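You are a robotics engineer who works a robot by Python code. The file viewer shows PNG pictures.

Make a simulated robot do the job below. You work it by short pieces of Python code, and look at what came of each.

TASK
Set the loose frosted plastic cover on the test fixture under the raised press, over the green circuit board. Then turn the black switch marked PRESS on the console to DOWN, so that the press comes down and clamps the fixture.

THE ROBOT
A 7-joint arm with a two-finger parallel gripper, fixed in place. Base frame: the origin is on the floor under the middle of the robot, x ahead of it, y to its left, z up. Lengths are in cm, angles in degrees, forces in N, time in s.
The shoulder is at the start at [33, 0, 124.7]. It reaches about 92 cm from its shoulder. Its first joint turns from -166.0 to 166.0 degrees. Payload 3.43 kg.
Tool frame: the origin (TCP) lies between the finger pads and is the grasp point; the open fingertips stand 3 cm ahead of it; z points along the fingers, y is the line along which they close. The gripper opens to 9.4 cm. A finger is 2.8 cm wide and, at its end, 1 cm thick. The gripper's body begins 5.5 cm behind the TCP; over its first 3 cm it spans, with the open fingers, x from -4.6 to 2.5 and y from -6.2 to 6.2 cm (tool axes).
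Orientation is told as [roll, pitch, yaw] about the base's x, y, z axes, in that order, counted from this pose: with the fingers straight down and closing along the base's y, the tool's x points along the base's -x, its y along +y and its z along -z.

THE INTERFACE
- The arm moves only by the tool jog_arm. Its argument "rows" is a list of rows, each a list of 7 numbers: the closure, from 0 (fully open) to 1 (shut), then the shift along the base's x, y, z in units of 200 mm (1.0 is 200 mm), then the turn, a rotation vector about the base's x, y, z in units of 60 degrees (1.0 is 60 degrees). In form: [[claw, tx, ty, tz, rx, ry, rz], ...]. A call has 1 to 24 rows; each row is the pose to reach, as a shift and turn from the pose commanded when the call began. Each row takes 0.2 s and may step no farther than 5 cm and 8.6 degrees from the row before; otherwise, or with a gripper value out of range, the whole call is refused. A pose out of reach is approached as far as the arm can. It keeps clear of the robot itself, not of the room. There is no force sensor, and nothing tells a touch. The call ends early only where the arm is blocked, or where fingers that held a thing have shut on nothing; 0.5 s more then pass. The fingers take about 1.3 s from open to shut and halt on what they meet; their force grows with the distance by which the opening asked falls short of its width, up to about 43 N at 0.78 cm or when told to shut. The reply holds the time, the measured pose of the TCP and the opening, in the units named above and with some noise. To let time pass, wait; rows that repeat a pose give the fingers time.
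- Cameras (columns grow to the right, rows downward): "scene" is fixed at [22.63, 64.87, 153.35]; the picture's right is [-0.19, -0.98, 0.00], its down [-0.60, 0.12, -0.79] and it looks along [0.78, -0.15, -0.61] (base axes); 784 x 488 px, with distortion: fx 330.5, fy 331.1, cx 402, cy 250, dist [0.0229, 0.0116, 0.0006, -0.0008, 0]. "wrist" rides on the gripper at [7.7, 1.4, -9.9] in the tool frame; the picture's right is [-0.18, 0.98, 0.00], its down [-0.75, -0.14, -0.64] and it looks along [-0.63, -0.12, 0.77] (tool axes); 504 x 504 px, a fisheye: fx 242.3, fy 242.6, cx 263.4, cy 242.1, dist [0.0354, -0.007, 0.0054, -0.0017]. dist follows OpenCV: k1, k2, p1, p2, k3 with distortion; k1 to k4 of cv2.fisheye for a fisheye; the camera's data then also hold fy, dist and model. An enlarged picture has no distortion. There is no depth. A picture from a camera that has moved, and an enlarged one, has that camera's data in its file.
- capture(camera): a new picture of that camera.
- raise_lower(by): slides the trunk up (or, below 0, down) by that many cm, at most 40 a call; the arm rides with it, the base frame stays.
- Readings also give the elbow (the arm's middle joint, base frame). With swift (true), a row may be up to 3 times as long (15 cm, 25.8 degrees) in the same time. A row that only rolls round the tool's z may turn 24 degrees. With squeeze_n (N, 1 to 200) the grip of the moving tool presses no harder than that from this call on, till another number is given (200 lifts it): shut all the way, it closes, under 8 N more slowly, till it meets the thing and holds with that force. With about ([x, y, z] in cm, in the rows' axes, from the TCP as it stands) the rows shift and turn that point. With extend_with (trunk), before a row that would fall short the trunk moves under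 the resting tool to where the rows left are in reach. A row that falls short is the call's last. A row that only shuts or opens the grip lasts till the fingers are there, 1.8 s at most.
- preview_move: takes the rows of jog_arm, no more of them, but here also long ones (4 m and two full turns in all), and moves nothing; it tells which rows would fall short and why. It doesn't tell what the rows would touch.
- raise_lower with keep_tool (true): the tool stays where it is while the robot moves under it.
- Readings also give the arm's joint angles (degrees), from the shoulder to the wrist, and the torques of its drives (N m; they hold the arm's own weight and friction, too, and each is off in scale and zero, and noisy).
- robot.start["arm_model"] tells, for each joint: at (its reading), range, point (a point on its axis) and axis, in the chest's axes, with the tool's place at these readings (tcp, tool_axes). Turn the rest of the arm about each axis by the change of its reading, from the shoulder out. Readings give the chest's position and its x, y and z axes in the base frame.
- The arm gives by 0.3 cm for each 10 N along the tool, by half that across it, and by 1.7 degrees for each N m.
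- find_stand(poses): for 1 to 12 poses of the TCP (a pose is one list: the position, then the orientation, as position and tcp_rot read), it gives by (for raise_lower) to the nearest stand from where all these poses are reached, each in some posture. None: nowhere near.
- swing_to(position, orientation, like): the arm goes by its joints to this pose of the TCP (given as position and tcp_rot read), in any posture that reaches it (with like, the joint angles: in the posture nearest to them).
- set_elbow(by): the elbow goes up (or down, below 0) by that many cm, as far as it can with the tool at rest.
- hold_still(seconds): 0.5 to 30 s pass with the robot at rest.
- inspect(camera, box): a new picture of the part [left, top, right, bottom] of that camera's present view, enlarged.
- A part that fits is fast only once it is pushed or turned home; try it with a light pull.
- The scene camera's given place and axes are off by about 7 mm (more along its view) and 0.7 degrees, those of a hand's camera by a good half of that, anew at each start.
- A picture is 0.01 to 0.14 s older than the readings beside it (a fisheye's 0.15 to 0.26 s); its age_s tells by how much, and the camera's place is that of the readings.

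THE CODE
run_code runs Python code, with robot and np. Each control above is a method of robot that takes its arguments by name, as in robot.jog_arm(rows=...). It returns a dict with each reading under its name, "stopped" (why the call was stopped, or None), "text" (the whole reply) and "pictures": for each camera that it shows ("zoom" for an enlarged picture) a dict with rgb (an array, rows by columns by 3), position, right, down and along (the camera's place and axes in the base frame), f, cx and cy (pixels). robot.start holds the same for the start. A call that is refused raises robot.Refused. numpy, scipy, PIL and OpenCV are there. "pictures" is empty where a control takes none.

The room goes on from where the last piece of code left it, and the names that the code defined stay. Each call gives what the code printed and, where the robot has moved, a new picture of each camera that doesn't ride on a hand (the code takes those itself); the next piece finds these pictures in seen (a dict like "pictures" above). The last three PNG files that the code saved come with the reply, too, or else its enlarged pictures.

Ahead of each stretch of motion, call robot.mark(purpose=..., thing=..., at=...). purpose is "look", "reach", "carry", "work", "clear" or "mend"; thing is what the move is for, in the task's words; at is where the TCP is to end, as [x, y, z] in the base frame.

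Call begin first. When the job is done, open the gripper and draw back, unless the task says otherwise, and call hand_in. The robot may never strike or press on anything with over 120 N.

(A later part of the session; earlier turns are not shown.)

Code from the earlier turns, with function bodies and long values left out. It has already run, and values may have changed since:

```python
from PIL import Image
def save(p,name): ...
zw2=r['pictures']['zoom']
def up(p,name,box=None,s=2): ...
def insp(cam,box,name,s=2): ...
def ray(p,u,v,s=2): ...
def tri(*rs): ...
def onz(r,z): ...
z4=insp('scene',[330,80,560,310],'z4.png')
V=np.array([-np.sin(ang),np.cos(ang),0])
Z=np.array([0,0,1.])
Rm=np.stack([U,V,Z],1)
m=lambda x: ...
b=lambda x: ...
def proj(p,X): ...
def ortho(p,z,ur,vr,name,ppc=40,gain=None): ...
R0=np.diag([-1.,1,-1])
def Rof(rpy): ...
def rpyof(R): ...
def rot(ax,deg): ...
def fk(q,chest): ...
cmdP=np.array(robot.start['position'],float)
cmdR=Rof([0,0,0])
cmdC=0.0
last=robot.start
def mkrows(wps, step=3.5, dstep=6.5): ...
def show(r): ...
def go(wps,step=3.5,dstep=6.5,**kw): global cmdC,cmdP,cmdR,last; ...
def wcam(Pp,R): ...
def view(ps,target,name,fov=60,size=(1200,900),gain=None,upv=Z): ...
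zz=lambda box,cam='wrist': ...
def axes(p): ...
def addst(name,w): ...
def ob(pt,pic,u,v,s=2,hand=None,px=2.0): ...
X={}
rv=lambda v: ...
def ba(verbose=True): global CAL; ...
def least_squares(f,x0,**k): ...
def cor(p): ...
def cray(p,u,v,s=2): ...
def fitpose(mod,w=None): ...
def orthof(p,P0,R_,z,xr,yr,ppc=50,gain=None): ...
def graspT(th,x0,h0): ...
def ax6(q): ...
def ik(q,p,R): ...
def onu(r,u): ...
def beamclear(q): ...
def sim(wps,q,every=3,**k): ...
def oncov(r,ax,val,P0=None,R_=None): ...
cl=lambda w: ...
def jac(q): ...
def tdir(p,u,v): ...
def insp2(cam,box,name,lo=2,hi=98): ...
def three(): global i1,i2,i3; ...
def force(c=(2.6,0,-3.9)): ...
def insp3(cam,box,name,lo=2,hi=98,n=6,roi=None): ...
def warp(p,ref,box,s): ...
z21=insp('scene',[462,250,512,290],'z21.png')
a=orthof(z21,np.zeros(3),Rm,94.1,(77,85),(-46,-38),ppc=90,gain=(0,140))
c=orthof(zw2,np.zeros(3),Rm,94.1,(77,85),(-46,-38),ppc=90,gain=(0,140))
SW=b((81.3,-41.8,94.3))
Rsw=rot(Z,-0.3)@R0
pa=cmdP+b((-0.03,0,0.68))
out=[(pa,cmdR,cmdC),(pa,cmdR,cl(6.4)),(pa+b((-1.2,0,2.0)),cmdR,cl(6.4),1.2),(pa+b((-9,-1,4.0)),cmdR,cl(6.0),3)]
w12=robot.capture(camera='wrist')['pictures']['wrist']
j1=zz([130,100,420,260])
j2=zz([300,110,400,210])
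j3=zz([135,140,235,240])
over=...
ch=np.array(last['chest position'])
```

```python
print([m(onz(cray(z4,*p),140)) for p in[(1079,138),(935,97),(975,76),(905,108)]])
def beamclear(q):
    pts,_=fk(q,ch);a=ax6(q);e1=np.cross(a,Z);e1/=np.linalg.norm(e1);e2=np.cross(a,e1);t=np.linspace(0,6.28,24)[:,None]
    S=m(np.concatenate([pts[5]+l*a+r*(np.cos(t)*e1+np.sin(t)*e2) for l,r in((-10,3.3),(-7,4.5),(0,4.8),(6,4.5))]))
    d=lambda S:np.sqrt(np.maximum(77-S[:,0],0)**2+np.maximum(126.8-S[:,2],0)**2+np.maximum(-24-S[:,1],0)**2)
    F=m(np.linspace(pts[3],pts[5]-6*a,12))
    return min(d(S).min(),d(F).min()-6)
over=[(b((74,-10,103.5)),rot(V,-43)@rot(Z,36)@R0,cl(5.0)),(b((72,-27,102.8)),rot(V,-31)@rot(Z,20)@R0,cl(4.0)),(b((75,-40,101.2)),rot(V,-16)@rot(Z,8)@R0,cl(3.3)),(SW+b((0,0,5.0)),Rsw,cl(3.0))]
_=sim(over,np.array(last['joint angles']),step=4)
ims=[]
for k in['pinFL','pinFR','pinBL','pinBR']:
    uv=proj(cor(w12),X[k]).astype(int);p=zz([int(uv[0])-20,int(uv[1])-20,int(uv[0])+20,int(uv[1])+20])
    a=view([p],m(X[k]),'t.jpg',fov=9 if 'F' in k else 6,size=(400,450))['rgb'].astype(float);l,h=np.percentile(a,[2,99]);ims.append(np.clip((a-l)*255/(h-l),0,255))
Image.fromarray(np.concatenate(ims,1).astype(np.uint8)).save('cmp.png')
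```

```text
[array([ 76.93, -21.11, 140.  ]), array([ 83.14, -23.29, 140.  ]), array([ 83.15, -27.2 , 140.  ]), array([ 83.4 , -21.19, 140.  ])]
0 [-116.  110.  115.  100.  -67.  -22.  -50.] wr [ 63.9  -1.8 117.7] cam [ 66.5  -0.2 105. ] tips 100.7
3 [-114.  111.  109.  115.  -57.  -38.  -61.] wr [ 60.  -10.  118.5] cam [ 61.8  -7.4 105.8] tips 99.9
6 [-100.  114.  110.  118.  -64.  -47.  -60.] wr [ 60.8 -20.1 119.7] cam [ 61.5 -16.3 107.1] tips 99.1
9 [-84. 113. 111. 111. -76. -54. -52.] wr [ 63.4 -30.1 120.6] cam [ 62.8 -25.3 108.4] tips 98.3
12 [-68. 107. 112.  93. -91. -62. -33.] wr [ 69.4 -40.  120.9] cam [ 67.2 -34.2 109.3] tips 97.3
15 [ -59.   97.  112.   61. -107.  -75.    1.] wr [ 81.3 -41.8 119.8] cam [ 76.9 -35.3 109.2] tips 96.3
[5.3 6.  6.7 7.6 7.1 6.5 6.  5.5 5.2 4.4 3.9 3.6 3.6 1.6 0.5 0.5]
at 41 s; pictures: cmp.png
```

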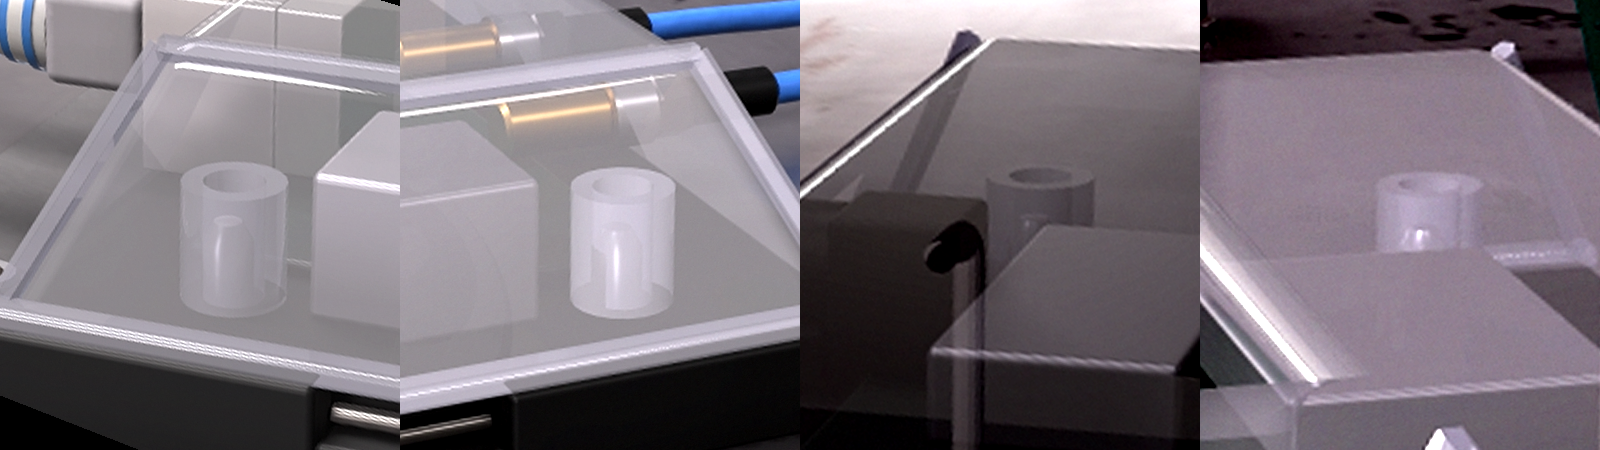

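```python
def beamclear(q):
    pts,_=fk(q,ch);a=ax6(q);e1=np.cross(a,Z);e1/=np.linalg.norm(e1);e2=np.cross(a,e1);t=np.linspace(0,6.28,24)[:,None]
    S=m(np.concatenate([pts[5]+l*a+r*(np.cos(t)*e1+np.sin(t)*e2) for l,r in((-10,3.3),(-7,4.5),(0,4.8),(6,4.5))]))
    d1=lambda S,u,v:np.sqrt(np.maximum(u-S[:,0],0)**2+np.maximum(127-S[:,2],0)**2+np.maximum(v-S[:,1],0)**2)
    d=lambda S:np.minimum(d1(S,77,-22),d1(S,83,-27.5))
    f=pts[5]-pts[4];f/=np.linalg.norm(f)
    F=m(np.linspace(pts[5]-22*f-2*a,pts[5]-6*a,12));E=m(np.linspace(pts[3],pts[5]-22*f,5))
    return min(d(S).min(),d(F).min()-5,d(E).min()-8)
qq=sim(over+[(SW+b((0,0,1.7)),Rsw,cl(3.0))],np.array(last['joint angles']),step=4,every=15)
print(m(fk(qq,ch)[0]))
print(robot.preview_move(rows=mkrows(over,step=4))['text'])
```

```text
0 [-116.  110.  115.  100.  -67.  -22.  -50.] wr [ 63.9  -1.8 117.7] cam [ 66.5  -0.2 105. ] tips 100.7
15 [ -59.   97.  112.   61. -107.  -75.    1.] wr [ 81.3 -41.8 119.8] cam [ 76.9 -35.3 109.2] tips 96.3
16 [ -58.   94.  113.   60. -106.  -73.    1.] wr [ 81.3 -41.8 116.5] cam [ 76.9 -35.3 105.9] tips 93.0
[ 6.3  6.9  7.7  8.6  8.1  7.6  7.1  6.6  6.7  5.5  4.4  3.6  3.   0.9
 -0.4 -1.4 -0.5]
[[ 23.41 -23.18 134.08]
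 [ 23.41 -23.19 124.08]
 [ 34.2  -20.6  124.91]
 [ 60.3  -17.89 125.4 ]
 [ 70.28 -22.41 123.21]
 [ 81.3  -41.8  116.5 ]
 [ 81.3  -41.8  109.5 ]
 [ 81.3  -41.8   96.  ]]
every row is in reach
at 41 s; pictures: scene
```

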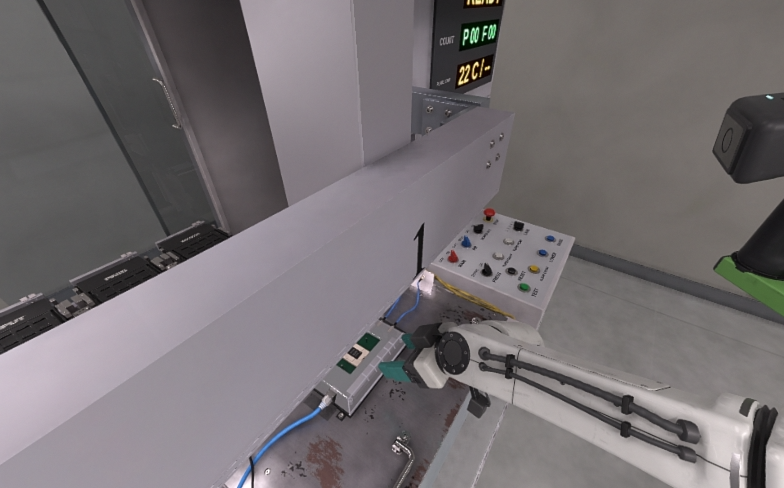

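```python
ch0=np.array(last['chest position'])
for dz in(-10,-15,-20):
    q=np.array(last['joint angles'])
    for f in np.linspace(0,1,8): ch=ch0+[0,0,dz*f];q=ik(q,cmdP,cmdR)
    print(dz,q.round(),m(fk(q,ch)[0][3]),beamclear(q))
    qq=sim(over+[(SW+b((0,0,1.7)),Rsw,cl(3.0))],q,step=4,every=5);print(m(fk(qq,ch)[0][3]))
```

```text
-10 [-120.  116.  110.   95.  -98.  -22.  -23.] [ 35.34   8.81 129.07] 7.858168630401517
0 [-119.  121.  112.  100.  -94.  -22.  -30.] wr [ 63.9  -1.8 117.7] cam [ 66.5  -0.2 105. ] tips 100.7
5 [-107.  134.  112.  116.  -86.  -31.  -50.] wr [ 60.5 -16.7 119.3] cam [ 61.6 -13.3 106.7] tips 99.4
10 [ -80.  129.  113.  105. -102.  -50.  -35.] wr [ 65.3 -33.4 120.8] cam [ 64.2 -28.2 108.8] tips 97.9
15 [ -58.  110.  116.   62. -120.  -78.    4.] wr [ 81.3 -41.8 119.8] cam [ 76.9 -35.3 109.2] tips 96.3
16 [ -58.  107.  118.   63. -119.  -75.    4.] wr [ 81.3 -41.8 116.5] cam [ 76.9 -35.3 105.9] tips 93.0
[7.9 8.  8.4 8.9 8.4 7.8 7.3 6.8 6.7 6.  5.5 5.  4.7 2.4 0.9 0.  0.8]
[ 59.19 -18.11 123.29]
-15 [-122.  118.  105.   93. -106.  -27.  -17.] [ 34.11   8.51 125.57] 8.442898310240741
0 [-122.  122.  106.   99. -103.  -26.  -22.] wr [ 63.9  -1.8 117.7] cam [ 66.5  -0.2 105. ] tips 100.7
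5 [-112.  137.  106.  114.  -99.  -32.  -37.] wr [ 60.5 -16.7 119.3] cam [ 61.6 -13.3 106.7] tips 99.4
10 [ -83.  133.  109.  103. -110.  -53.  -28.] wr [ 65.3 -33.4 120.8] cam [ 64.2 -28.2 108.8] tips 97.9
15 [ -58.  114.  116.   60. -124.  -81.    6.] wr [ 81.3 -41.8 119.8] cam [ 76.9 -35.3 109.2] tips 96.3
16 [ -58.  112.  117.   62. -122.  -78.    5.] wr [ 81.3 -41.8 116.5] cam [ 76.9 -35.3 105.9] tips 93.0
[8.7 9.  9.4 9.9 9.1 8.4 7.8 7.2 6.9 6.1 5.8 5.6 5.4 3.2 1.9 1.3 2.1]
[ 58.37 -18.34 121.12]
-20 [-124.  120.  100.   91. -112.  -32.  -12.] [ 33.26   7.98 122.05] 8.910379587552667
0 [-124.  124.  100.   96. -110.  -32.  -16.] wr [ 63.9  -1.8 117.7] cam [ 66.5  -0.2 105. ] tips 100.7
5 [-117.  139.   99.  111. -109.  -36.  -28.] wr [ 60.5 -16.7 119.3] cam [ 61.6 -13.3 106.7] tips 99.4
10 [ -86.  137.  106.  100. -117.  -56.  -22.] wr [ 65.3 -33.4 120.8] cam [ 64.2 -28.2 108.8] tips 97.9
15 [ -57.  118.  116.   57. -127.  -86.    8.] wr [ 81.3 -41.8 119.8] cam [ 76.9 -35.3 109.2] tips 96.3
16 [ -58.  116.  117.   59. -126.  -83.    7.] wr [ 81.3 -41.8 116.5] cam [ 76.9 -35.3 105.9] tips 93.0
[ 9.2  9.6 10.1 10.7  9.9  9.1  8.4  7.7  7.2  6.2  6.2  6.1  6.1  4.1
  3.1  2.8  3.7]
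[ 57.48 -18.84 118.61]
at 41 s; pictures: none, as the robot has not moved
```

```python
ch=ch0
def elbow(q,dz,p,R):
    z0_=fk(q,ch)[0][3][2];q=q.copy()
    for i in range(300):
        n=np.linalg.svd(jac(q).T)[2][-1];s=fk(q+0.1*n,ch)[0][3][2]-fk(q,ch)[0][3][2]
        q=ik(q+2*n*np.sign(s*dz),p,R)
        if abs(fk(q,ch)[0][3][2]-z0_)>abs(dz):break
    return q
for dz in(-15,-22):
    q=elbow(np.array(last['joint angles']),dz,cmdP,cmdR);print(dz,q.round(),m(fk(q,ch)[0][3]),beamclear(q))
    qq=sim(over+[(SW+b((0,0,1.7)),Rsw,cl(3.0))],q,step=4,every=5);print(m(fk(qq,ch)[0][3]))
```

```text
-15 [-124.   82.   90.   95.  -66.  -44.  -22.] [ 34.19  12.18 119.13] 7.928596873139634
0 [-124.   83.   90.  100.  -63.  -47.  -27.] wr [ 63.9  -1.8 117.7] cam [ 66.5  -0.2 105. ] tips 100.7
5 [-113.   88.   91.  118.  -57.  -66.  -42.] wr [ 60.5 -16.7 119.3] cam [ 61.6 -13.3 106.7] tips 99.4
10 [-84.  91.  92. 106. -69. -78. -38.] wr [ 65.3 -33.4 120.8] cam [ 64.2 -28.2 108.8] tips 97.9
15 [-61.  87.  92.  61. -88. -87.  -0.] wr [ 81.3 -41.8 119.8] cam [ 76.9 -35.3 109.2] tips 96.3
16 [-60.  84.  93.  60. -86. -84.   0.] wr [ 81.3 -41.8 116.5] cam [ 76.9 -35.3 105.9] tips 93.0
[8.2 8.6 9.1 9.7 8.9 8.1 7.5 6.9 6.7 5.7 4.7 3.9 3.2 2.  1.4 0.7 2.5]
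[ 59.94 -16.87 120.03]
-22 [-123.   69.   77.   95.  -60.  -56.  -14.] [ 34.02  10.4  111.83] 8.748352569882076
0 [-124.   70.   78.  101.  -58.  -59.  -17.] wr [ 63.9  -1.8 117.7] cam [ 66.5  -0.2 105. ] tips 100.7
5 [-113.   75.   82.  119.  -52.  -78.  -32.] wr [ 60.5 -16.7 119.3] cam [ 61.6 -13.3 106.7] tips 99.4
10 [-85.  79.  82. 107. -61. -90. -33.] wr [ 65.3 -33.4 120.8] cam [ 64.2 -28.2 108.8] tips 97.9
15 [-60.  80.  80.  61. -77. -94.   1.] wr [ 81.3 -41.8 119.8] cam [ 76.9 -35.3 109.2] tips 96.3
16 [-60.  78.  82.  60. -75. -91.   1.] wr [ 81.3 -41.8 116.5] cam [ 76.9 -35.3 105.9] tips 93.0
[ 9.1  9.5 10.  10.6  9.7  8.8  8.   7.3  6.9  6.   5.5  5.   4.9  4.
  3.7  2.8  4.9]
[ 59.45 -17.01 116.79]
at 41 s; pictures: none, as the robot has not moved
```

```python
robot.mark(purpose='reach',thing='black switch marked PRESS',at=list(map(float,SW+b((0,0,1.7)))))
r=robot.set_elbow(by=-26);last=r;show(r);print(r['text'][:300])
ch=np.array(last['chest position']);_=sim(over,np.array(last['joint angles']),step=4,every=15)
pv=robot.preview_move(rows=mkrows(over[:3],step=4))['text'];print(pv)
if 'every row' in pv and np.linalg.norm(np.array(r['position'])-cmdP)<0.6:
    r=go(over[:3],step=4)
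    w13=robot.capture(camera='wrist')['pictures']['wrist'];addst('13',w13);up(w13,'w13.png')
    uv=proj(cor(w13),SW-Z).astype(int);print(uv)
    n1=insp('wrist',[int(uv[0])-70,int(uv[1])-70,int(uv[0])+70,int(uv[1])+70],'n1.png')
```

```text
stopped None t 43.0 m [ 80.76   0.61 103.9 ] rot [-0.9, -48.7, 44.9] w 6.01 
 q [-121.8, 63.6, 71.0, 95.4, -56.8, -61.1, -9.7] tau [0.05, 19.87, -8.68, 0.67, -0.93, 1.0, 0.05] elbow m [ 34.47   8.69 108.59] chest [32.97, 0.02, 124.21]
time_s: 43.0
position: [56.97, 57.24, 103.9]
tcp_rot: [-0.9, -48.7, 44.9]
width: 6.01
joint angles: [-121.8, 63.6, 71.0, 95.4, -56.8, -61.1, -9.7]
joint torques: [0.05, 19.87, -8.68, 0.67, -0.93, 1.0, 0.05]
elbow: [18.39, 30.42, 108.59]
trunk travel left (down, up): [-43.7, 17.3]
chest position: [32
0 [-123.   64.   73.  101.  -55.  -64.  -13.] wr [ 63.9  -1.8 117.7] cam [ 66.5  -0.2 105. ] tips 100.7
15 [-60.  77.  75.  62. -71. -97.   2.] wr [ 81.3 -41.8 119.8] cam [ 76.9 -35.3 109.2] tips 96.3
[ 9.5  9.9 10.5 11.  10.1  9.2  8.3  7.5  7.1  6.1  5.8  5.7  5.8  5.
  4.8  3.9]
every row is in reach
stopped None t 46.0 m [ 75.11 -40.29 101.  ] rot [9.9, -12.6, 6.9] w 3.46 
 q [-71.6, 74.1, 76.0, 94.1, -60.1, -97.2, -23.6] tau [-0.03, 19.68, -8.97, 0.06, -0.79, 0.31, -0.04] elbow m [ 57.2  -10.35 115.12] chest [32.95, -0.02, 124.3]
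 err [ 0.11 -0.29 -0.2 ] [0.24 0.03 0.03]
[279 204]
at 46 s; pictures: scene, w13.png, n1.png
```

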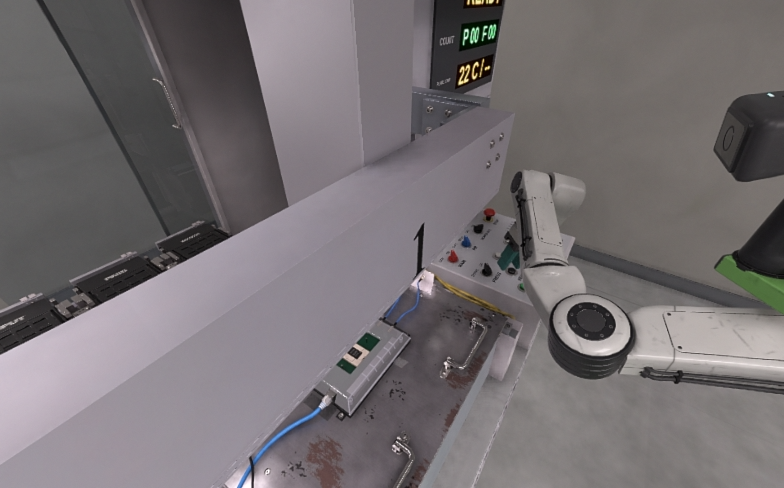

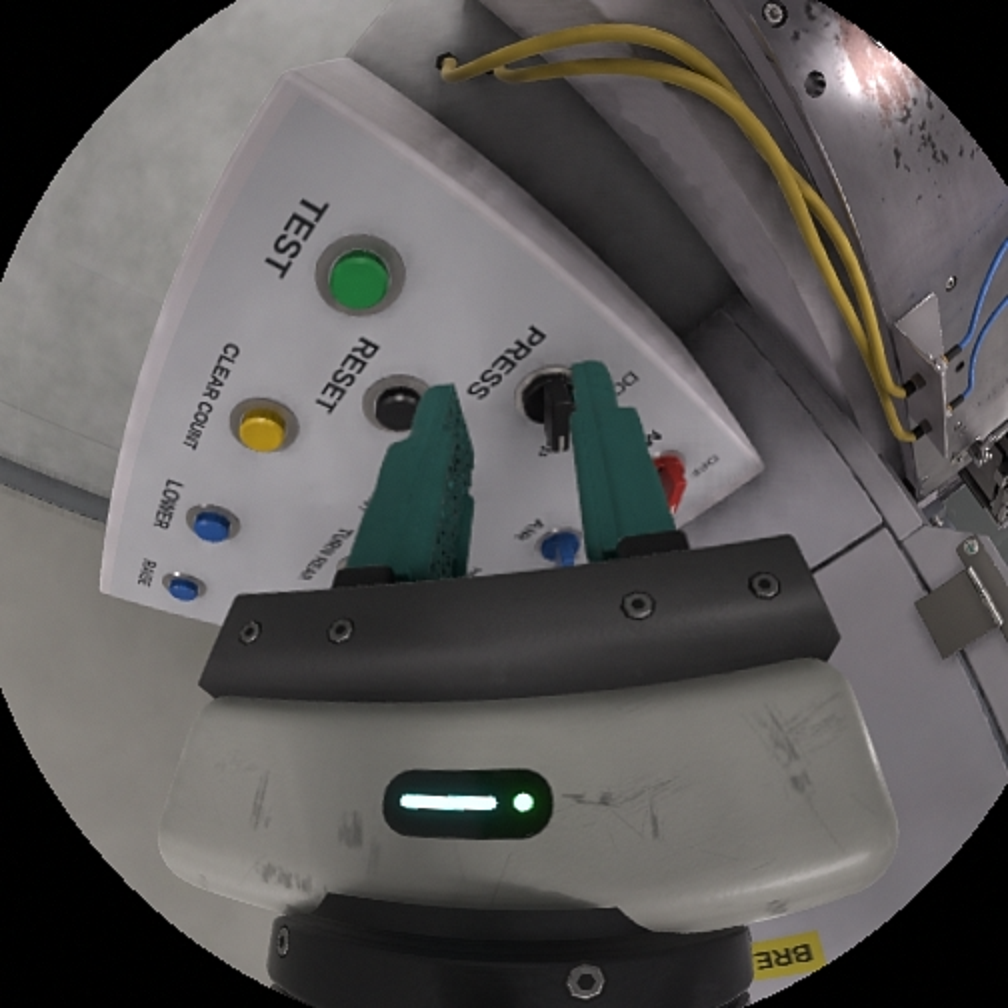

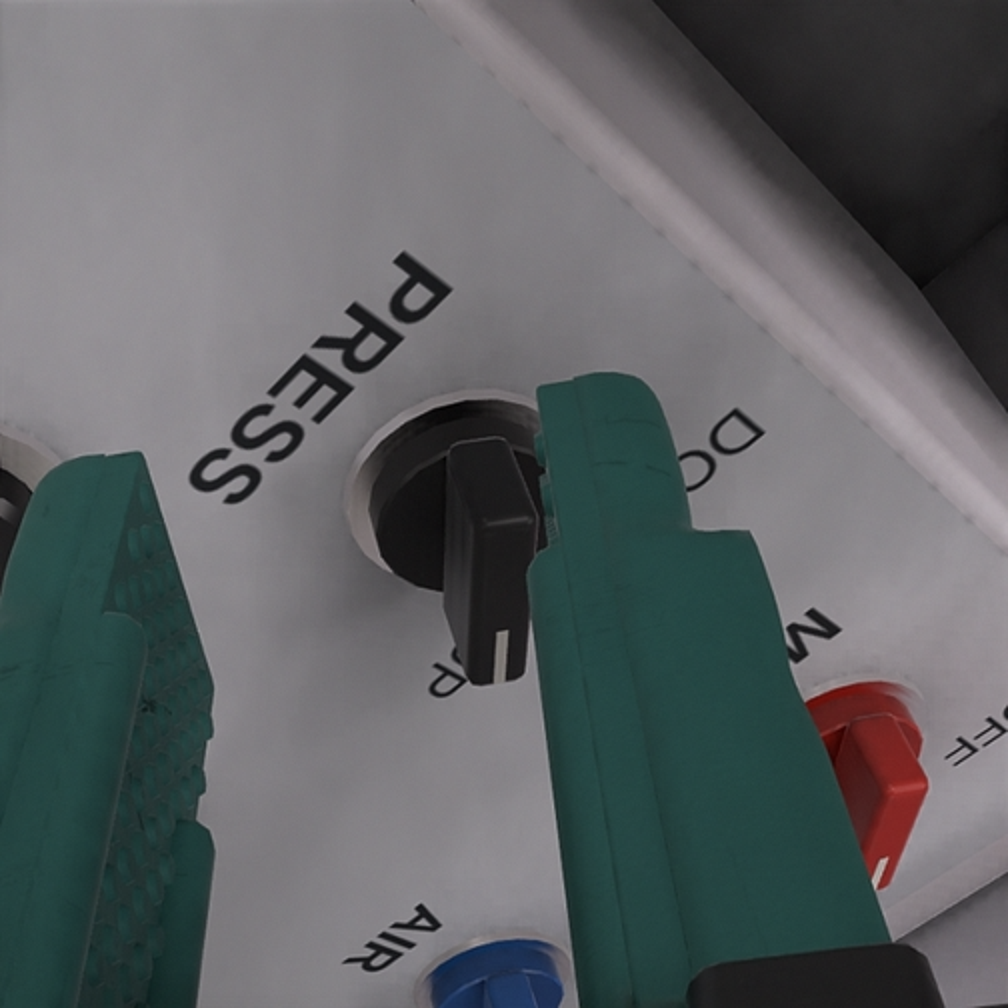

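```python
S_={}
for k,l in {'markin':[(n1,503,631),(z21,797,367),(zw2,575,504)],'markout':[(n1,499,683),(z21,761,311),(zw2,578,522)],'tailtop':[(n1,508,519),(z21,862,486)],'tailbot':[(n1,481,440),(z21,840,594)],'P':[(n1,403,253),(z21,985,785)]}.items():
    x,e=tri(*[cray(*a) for a in l]);S_[k]=x;print(k,m(x),round(e,2))
d=m(S_['markout']-S_['tailtop']);print(np.degrees(np.arctan2(d[1],d[0])),m((S_['markout']+S_['tailtop'])/2))
zp=S_['P'][2];zt=S_['markin'][2]
Image.fromarray(np.concatenate([orthof(n1,np.zeros(3),Rm,zp,(77,85),(-46,-38),ppc=90),orthof(n1,np.zeros(3),Rm,zt,(77,85),(-46,-38),ppc=90,gain=(0,140))],1)).save('o2.png')
```

```text
markin [ 81.62 -42.19  94.37] 0.36
markout [ 82.34 -42.92  94.37] 0.41
tailtop [ 80.27 -40.89  94.21] 0.31
tailbot [ 80.24 -40.84  92.63] 0.31
P [ 77.94 -39.78  91.69] 0.28
-44.50413876337869 [ 81.3  -41.91  94.29]
at 46 s; pictures: o2.png
```

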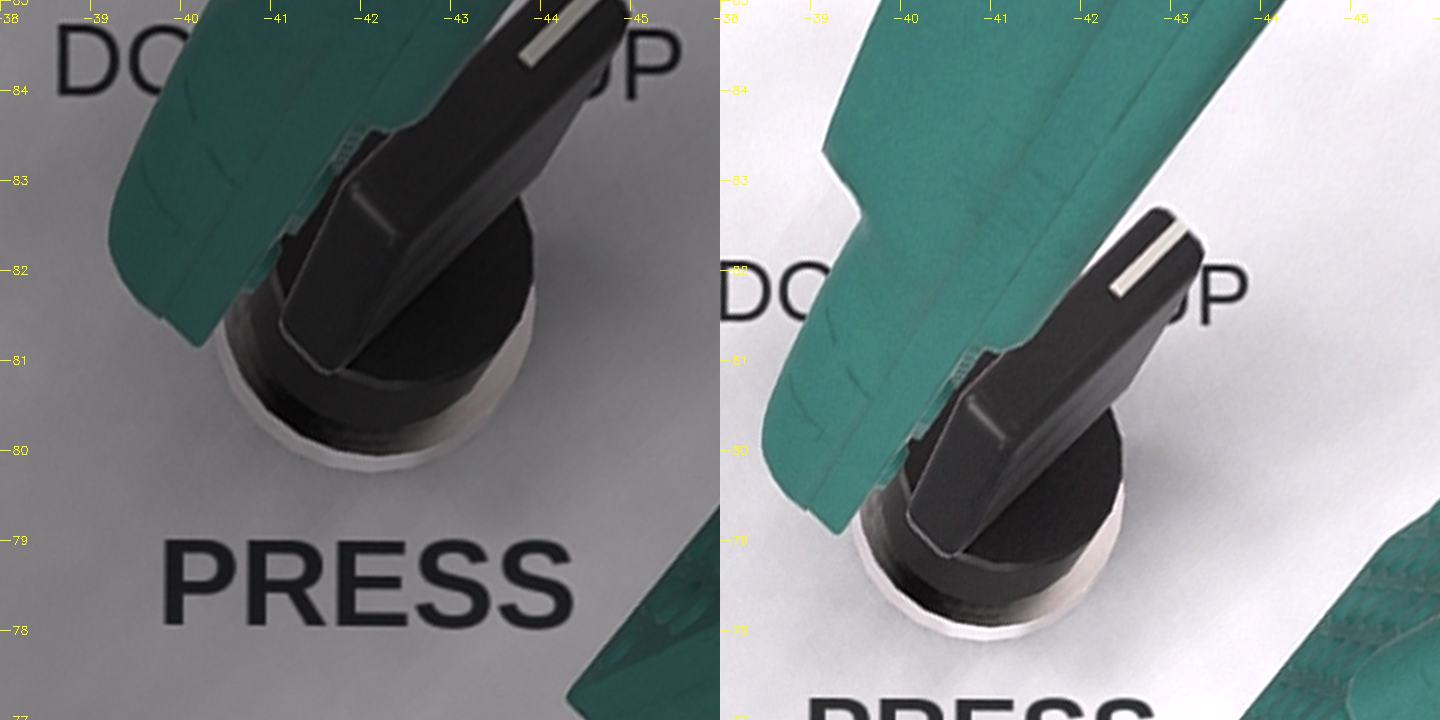

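```python
SW=b((81.3,-41.88,94.3))
ch=np.array(last['chest position'])
wps=[(SW+b((-1.2,0,4.7)),rot(V,-4)@Rsw,cl(2.8),3),(SW+b((0,0,3.4)),Rsw,cl(2.6),1.0),(SW+b((0,0,1.85)),Rsw,cl(2.6),0.55)]
_=sim(wps,np.array(last['joint angles']),every=10)
r=go(wps)
w14=robot.capture(camera='wrist')['pictures']['wrist'];addst('14',w14)
n2=insp('wrist',[185,130,325,270],'n2.png')
z23=insp('scene',[420,150,600,310],'z23.png')
```

```text
0 [-69.  74.  75.  87. -63. -96. -17.] wr [ 72.4 -40.6 120.5] cam [ 69.8 -34.6 109.1] tips 96.7
7 [-60.  74.  75.  60. -69. -95.   2.] wr [ 81.3 -41.9 116.6] cam [ 76.9 -35.4 106.1] tips 93.1
[5.5 5.3 5.1 5.1 5.2 5.5 5.8 6.2]
stopped None t 48.1 m [ 81.45 -41.81  96.14] rot [-0.1, -0.1, -0.2] w 2.66 
 q [-59.7, 74.4, 75.0, 60.6, -69.0, -94.7, 2.4] tau [0.72, 23.64, -7.38, 0.49, -1.14, -0.02, -0.01] elbow m [ 59.32 -17.38 115.34] chest [33.01, 0.1, 124.21]
 err [ 0.15  0.07 -0.01] [-0.14 -0.    0.1 ]
at 48 s; pictures: scene, n2.png, z23.png
```

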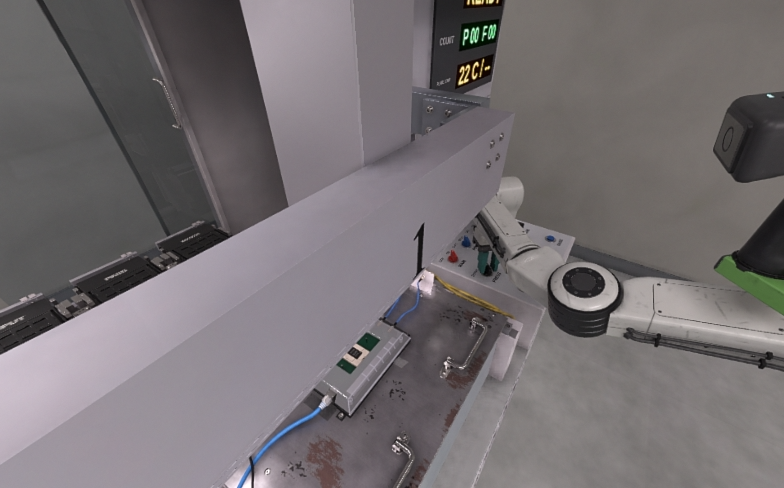

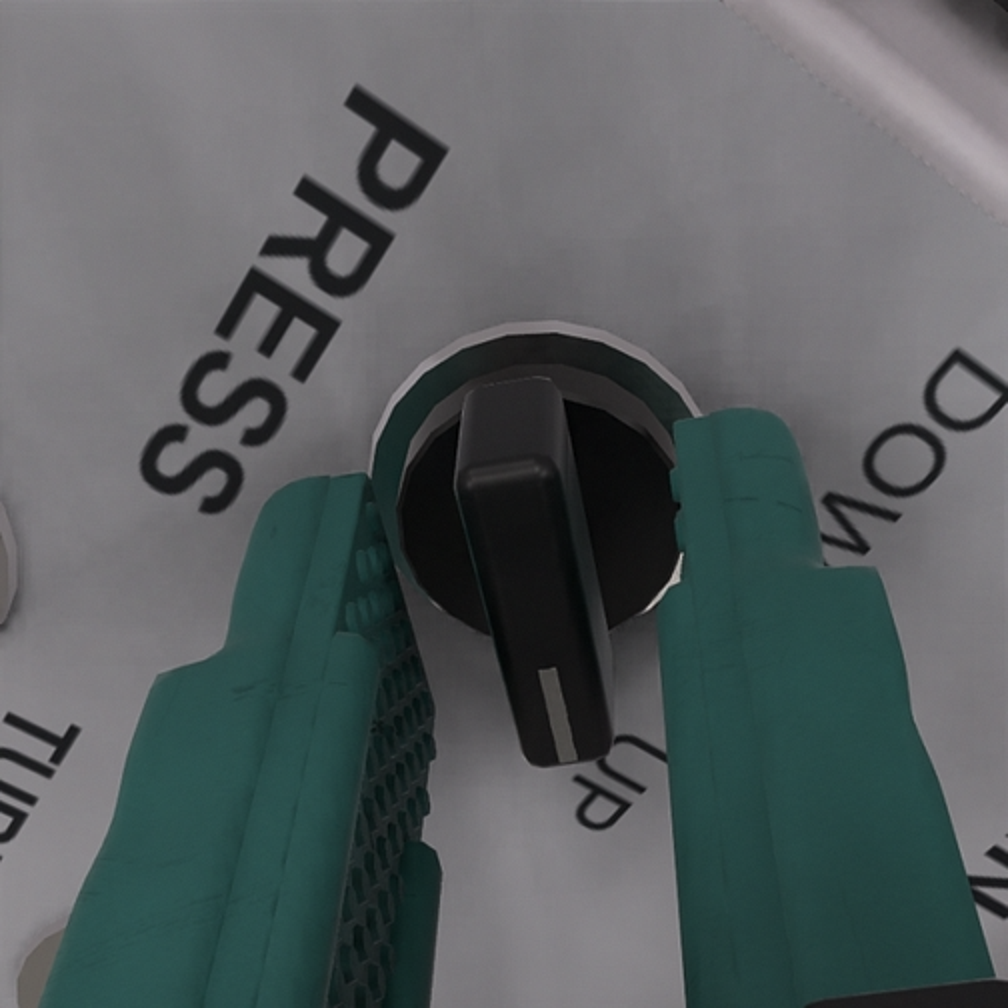

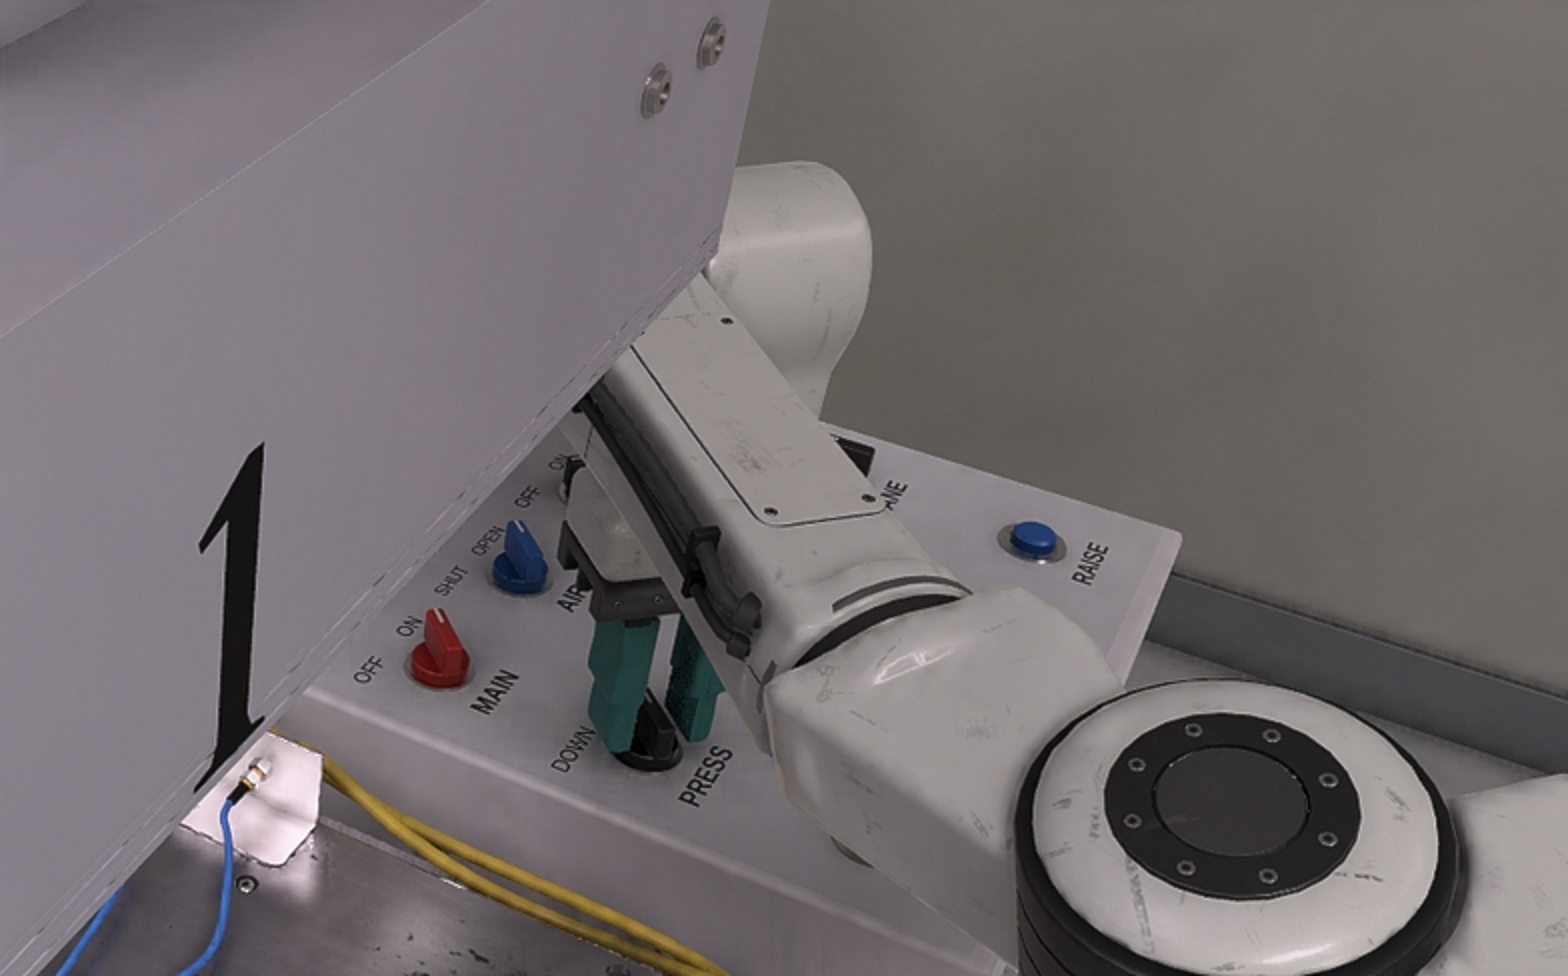

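```python
for k,l in {'markin':[(n2,547,669),(n1,503,631),(z21,797,367)],'markout':[(n2,568,762),(n1,499,683),(z21,761,311)],'tailtop':[(n2,505,470),(n1,508,519),(z21,862,486)],'tailbot':[(n2,511,380),(n1,481,440),(z21,840,594)],'P':[(n2,354,85),(n1,403,253),(z21,985,785)]}.items():
    x,e=tri(*[cray(*a) for a in l]);x2,e2=tri(cray(*l[0]),cray(*l[2]));print(k,m(x),round(e,2),m(x2),round(e2,2))
def circ(pts):
    A=np.c_[2*pts[:,:2],np.ones(len(pts))];c=np.linalg.lstsq(A,(pts[:,:2]**2).sum(1),rcond=None)[0];return c[:2],np.sqrt(c[2]+c[:2]@c[:2])
for z in(92.4,92.65):print(z,circ(m(np.array([onz(cray(n2,*p),z) for p in[(397,515),(408,468),(440,425),(410,570),(450,617),(490,636),(612,628),(655,597),(655,443),(612,413),(570,401)]]))))
for z in(91.45,91.7):print(z,circ(m(np.array([onz(cray(n2,*p),z) for p in[(368,465),(385,410),(435,355),(490,327),(550,320),(610,332),(665,368),(700,412)]]))))
print(robot.preview_move(rows=mkrows([(cmdP,rot(Z,92)@cmdR,1)]))['text'])
```

```text
markin [ 81.54 -42.12  94.41] 0.45 [ 81.47 -41.94  94.45] 0.0
markout [ 82.31 -42.9   94.37] 0.45 [ 82.24 -42.74  94.39] 0.04
tailtop [ 80.17 -40.72  94.3 ] 0.48 [ 80.11 -40.56  94.32] 0.0
tailbot [ 80.13 -40.65  92.76] 0.49 [ 80.06 -40.49  92.79] 0.01
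P [ 77.78 -39.53  91.93] 0.52 [ 77.72 -39.35  91.96] 0.06
92.4 (array([ 81.23, -41.77]), np.float64(1.4088310369692671))
92.65 (array([ 81.15, -41.65]), np.float64(1.383436305339111))
91.45 (array([ 81.3 , -41.83]), np.float64(1.8079779181994322))
91.7 (array([ 81.22, -41.72]), np.float64(1.777477574089258))
every row is in reach
at 48 s; pictures: scene
```

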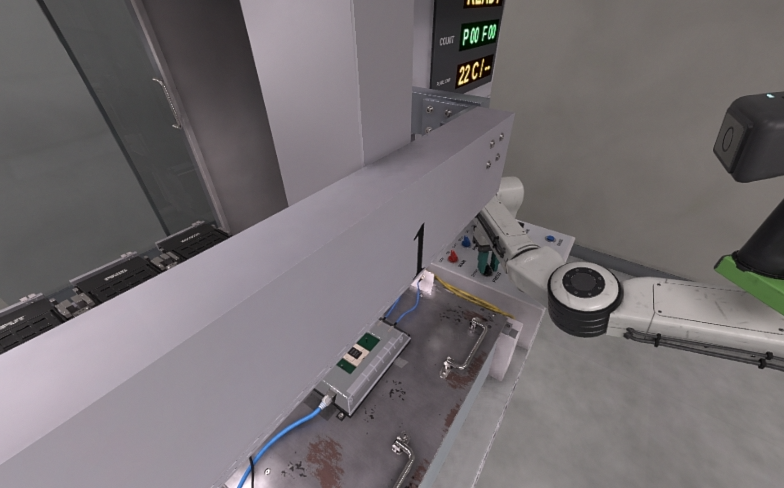

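```python
p=cmdP+b((-0.17,0.13,0.0))
robot.mark(purpose='work',thing='black switch marked PRESS',at=list(map(float,p)))
r=go([(p,cmdR,cl(1.8)),(p,cmdR,1.0)],squeeze_n=15)
if 0.3<r['width']<1.2:
    r=go([(p,rot(Z,89)@cmdR,1.0)],dstep=8)
w15=robot.capture(camera='wrist')['pictures']['wrist'];up(w15,'w15.png')
n3=insp('wrist',[165,110,345,290],'n3.png')
z24=insp('scene',[300,230,540,430],'z24.png')
```

```text
stopped None t 49.9 m [ 81.28 -41.59  96.1 ] rot [0.2, -0.1, -0.1] w 0.88 
 q [-60.0, 74.2, 75.0, 61.2, -68.8, -94.9, 1.9] tau [2.23, 22.5, -7.48, 1.36, -2.03, -0.18, -0.01] elbow m [ 59.26 -17.3  115.03] chest [33.01, 0.13, 124.21]
 err [ 0.15  0.16 -0.05] [ 0.07 -0.21  0.2 ]
stopped None t 52.7 m [ 81.35 -41.6   96.13] rot [0.3, -0.1, 88.9] w 0.88 
 q [-59.0, 69.9, 66.5, 61.8, -60.7, -99.8, -84.8] tau [5.58, 23.21, -8.21, 3.84, -2.59, 0.88, 0.0] elbow m [ 58.65 -17.42 112.94] chest [32.99, 0.13, 124.18]
 err [ 0.22  0.15 -0.02] [0.29 0.14 0.2 ]
at 53 s; pictures: scene, w15.png, n3.png, z24.png
```

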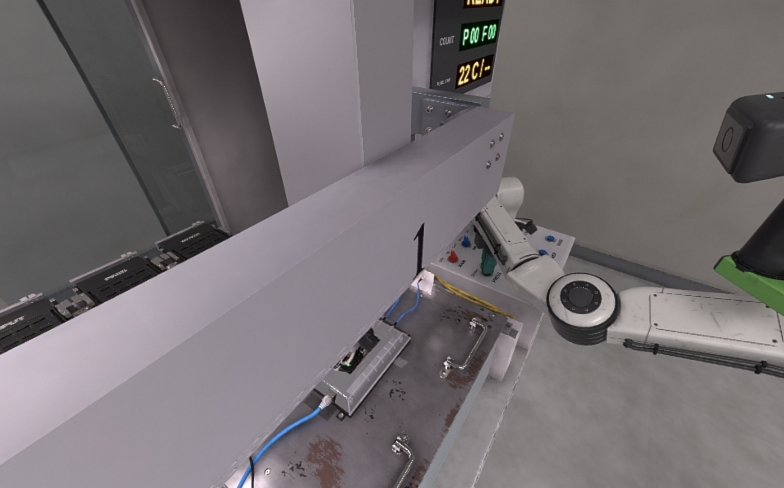

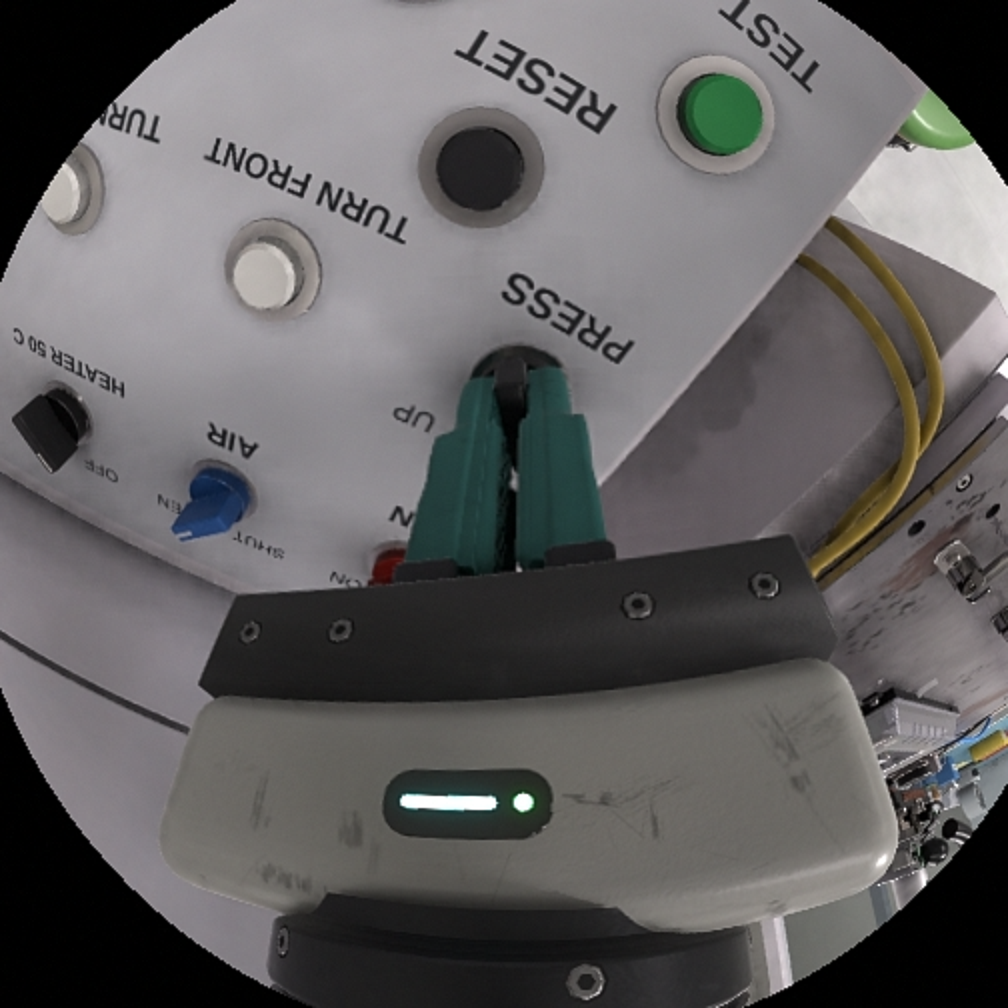

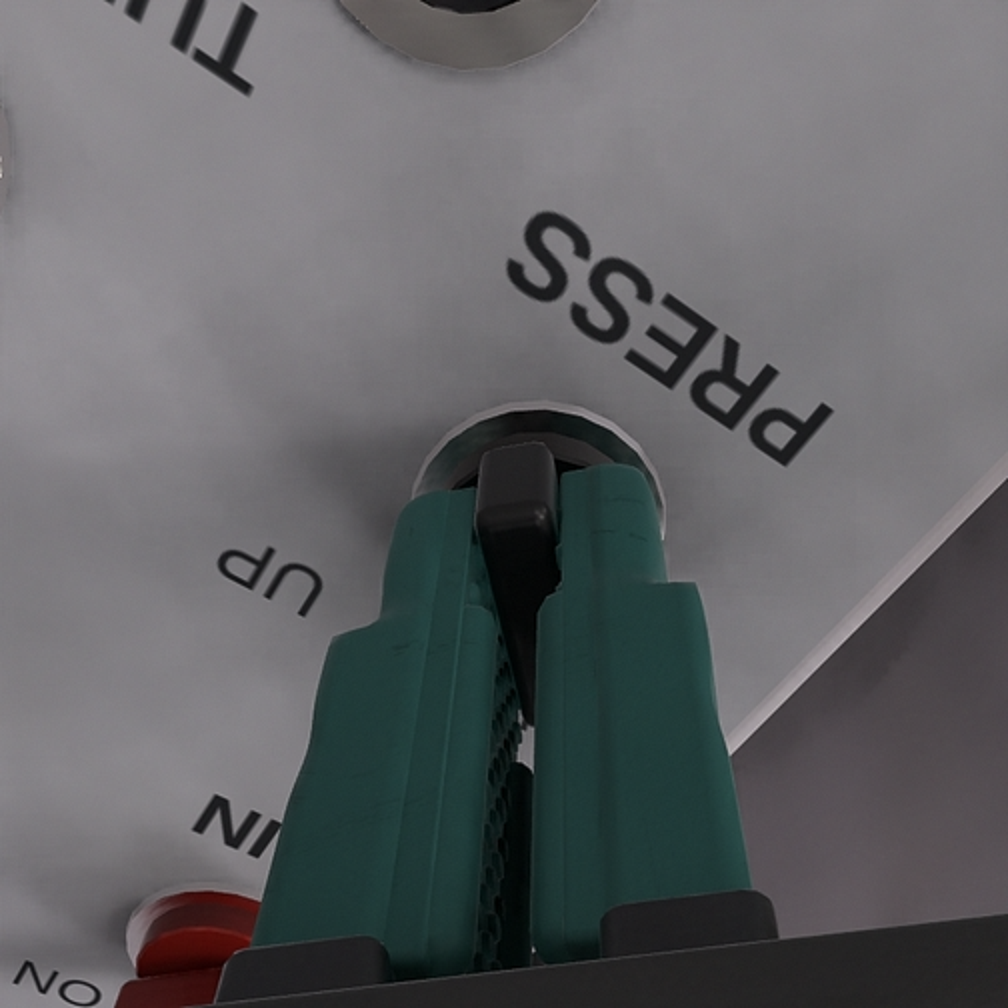

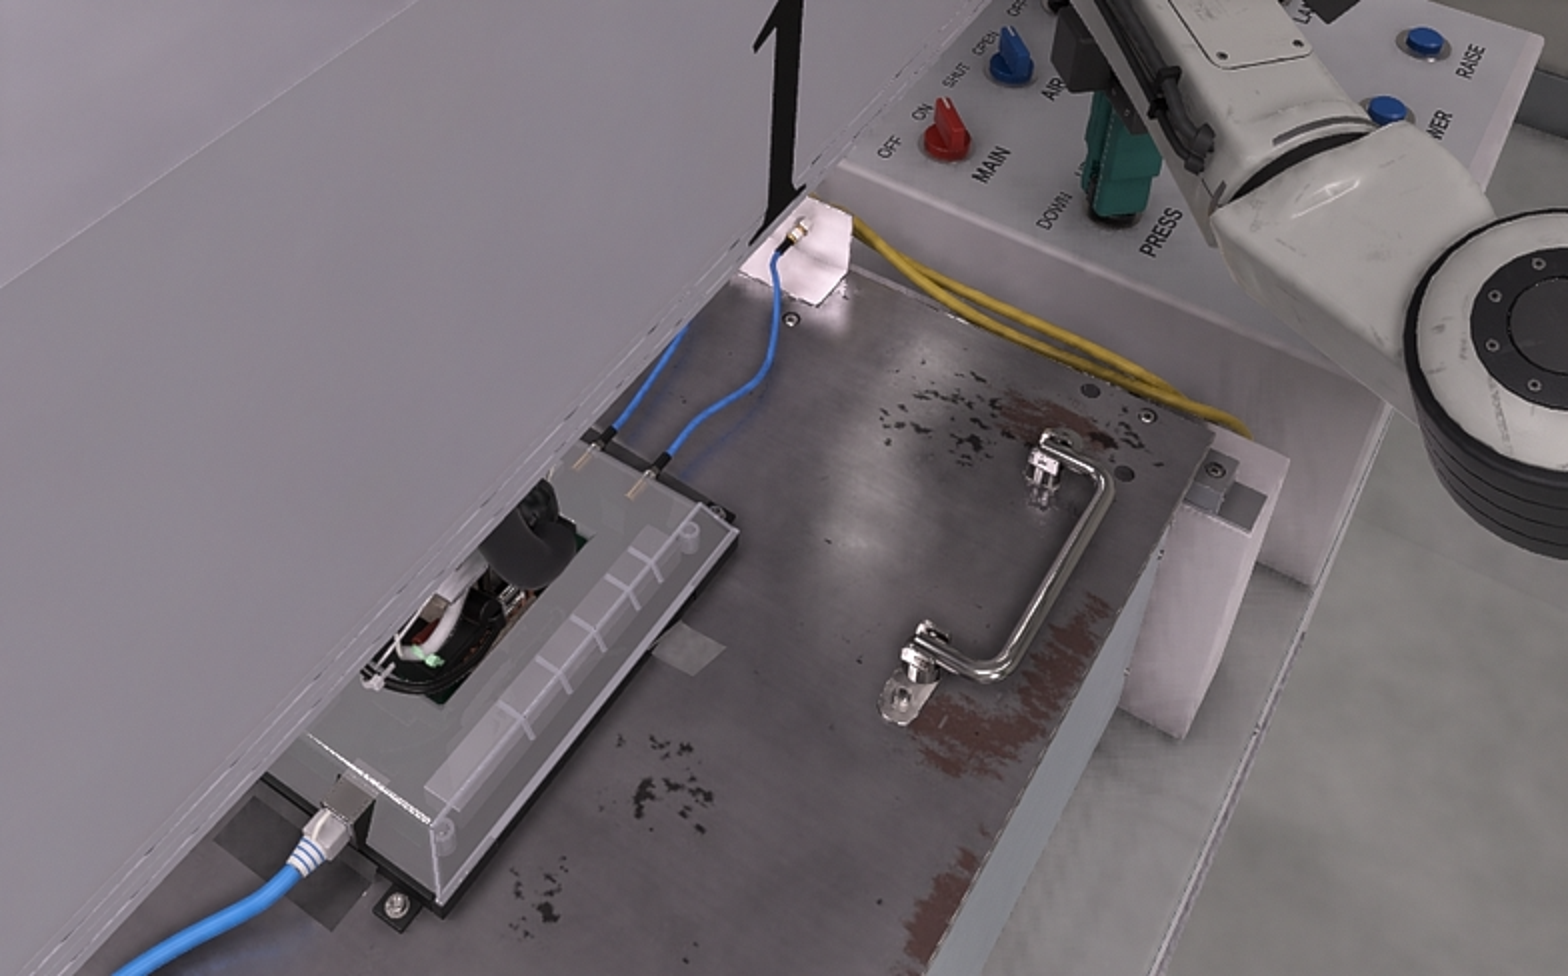

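```python
p=cmdP+b((0.15,0.1,0));ch=np.array(last['chest position'])
wps=[(p,cmdR,cl(3.0)),(p+b((0,0,3.0)),cmdR,cl(4.0),1.5),(p+b((-9,-1,4.5)),cmdR,cl(7),3.2),(p+b((-17,-1.5,11)),cmdR,0.0,3.5)]
_=sim(wps,np.array(last['joint angles']),every=20)
q=np.array(last['joint angles']);cl_=[]
for rw in mkrows(wps): q=ik(q,cmdP+20*np.array(rw[1:4]),cmdR);cl_.append(beamclear(q))
pv=robot.preview_move(rows=mkrows(wps))['text'];print(pv)
if 'every row' in pv and min(cl_)>3:
    robot.mark(purpose='clear',thing='black switch marked PRESS',at=list(map(float,wps[-1][0])))
    r=go(wps,squeeze_n=200)
    w16=robot.capture(camera='wrist')['pictures']['wrist']
    z25=insp('scene',[420,190,590,320],'z25.png')
    uv=proj(cor(w16),b((92,1.6,99))).astype(int);print(uv)
    j1=zz([int(min(uv[0]-45,414)),int(uv[1])-45,int(min(uv[0]+45,504)),int(uv[1])+45])
    _=view([w16,j1],(92,1.6,99),'v1.png',fov=30,size=(1200,900),gain=(0,200))
    za=zz([420,0,520,100],'scene');zb=zz([305,305,425,430],'scene')
    Image.fromarray(np.concatenate([za['rgb'],zb['rgb']]).astype(np.uint8)).save('cmp.png')
```

```text
0 [ -59.   70.   66.   62.  -61. -100.  -85.] wr [ 81.3 -41.6 116.6] cam [ 74.7 -45.9 106.1] tips 93.1
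8 [ -64.   69.   63.  101.  -72. -119. -116.] wr [ 64.3 -43.1 127.6] cam [ 57.7 -47.4 117.1] tips 104.2
[7.7 6.5 5.3 5.9 6.9 8.2 8.  8.1 8.1]
every row is in reach
stopped None t 55.4 m [ 64.4  -42.97 107.22] rot [-0.2, 0.0, 88.6] w 9.42 
 q [-68.8, 81.7, 76.4, 100.7, -84.0, -104.7, -118.7] tau [0.77, 19.72, -9.25, -1.85, -1.17, 0.07, 0.04] elbow m [ 58.31 -11.31 119.99] chest [33.01, 0.1, 124.23]
 err [0.12 0.18 0.07] [-0.14 -0.14 -0.1 ]
[354 372]
at 55 s; pictures: scene, z25.png, v1.png, cmp.png
```

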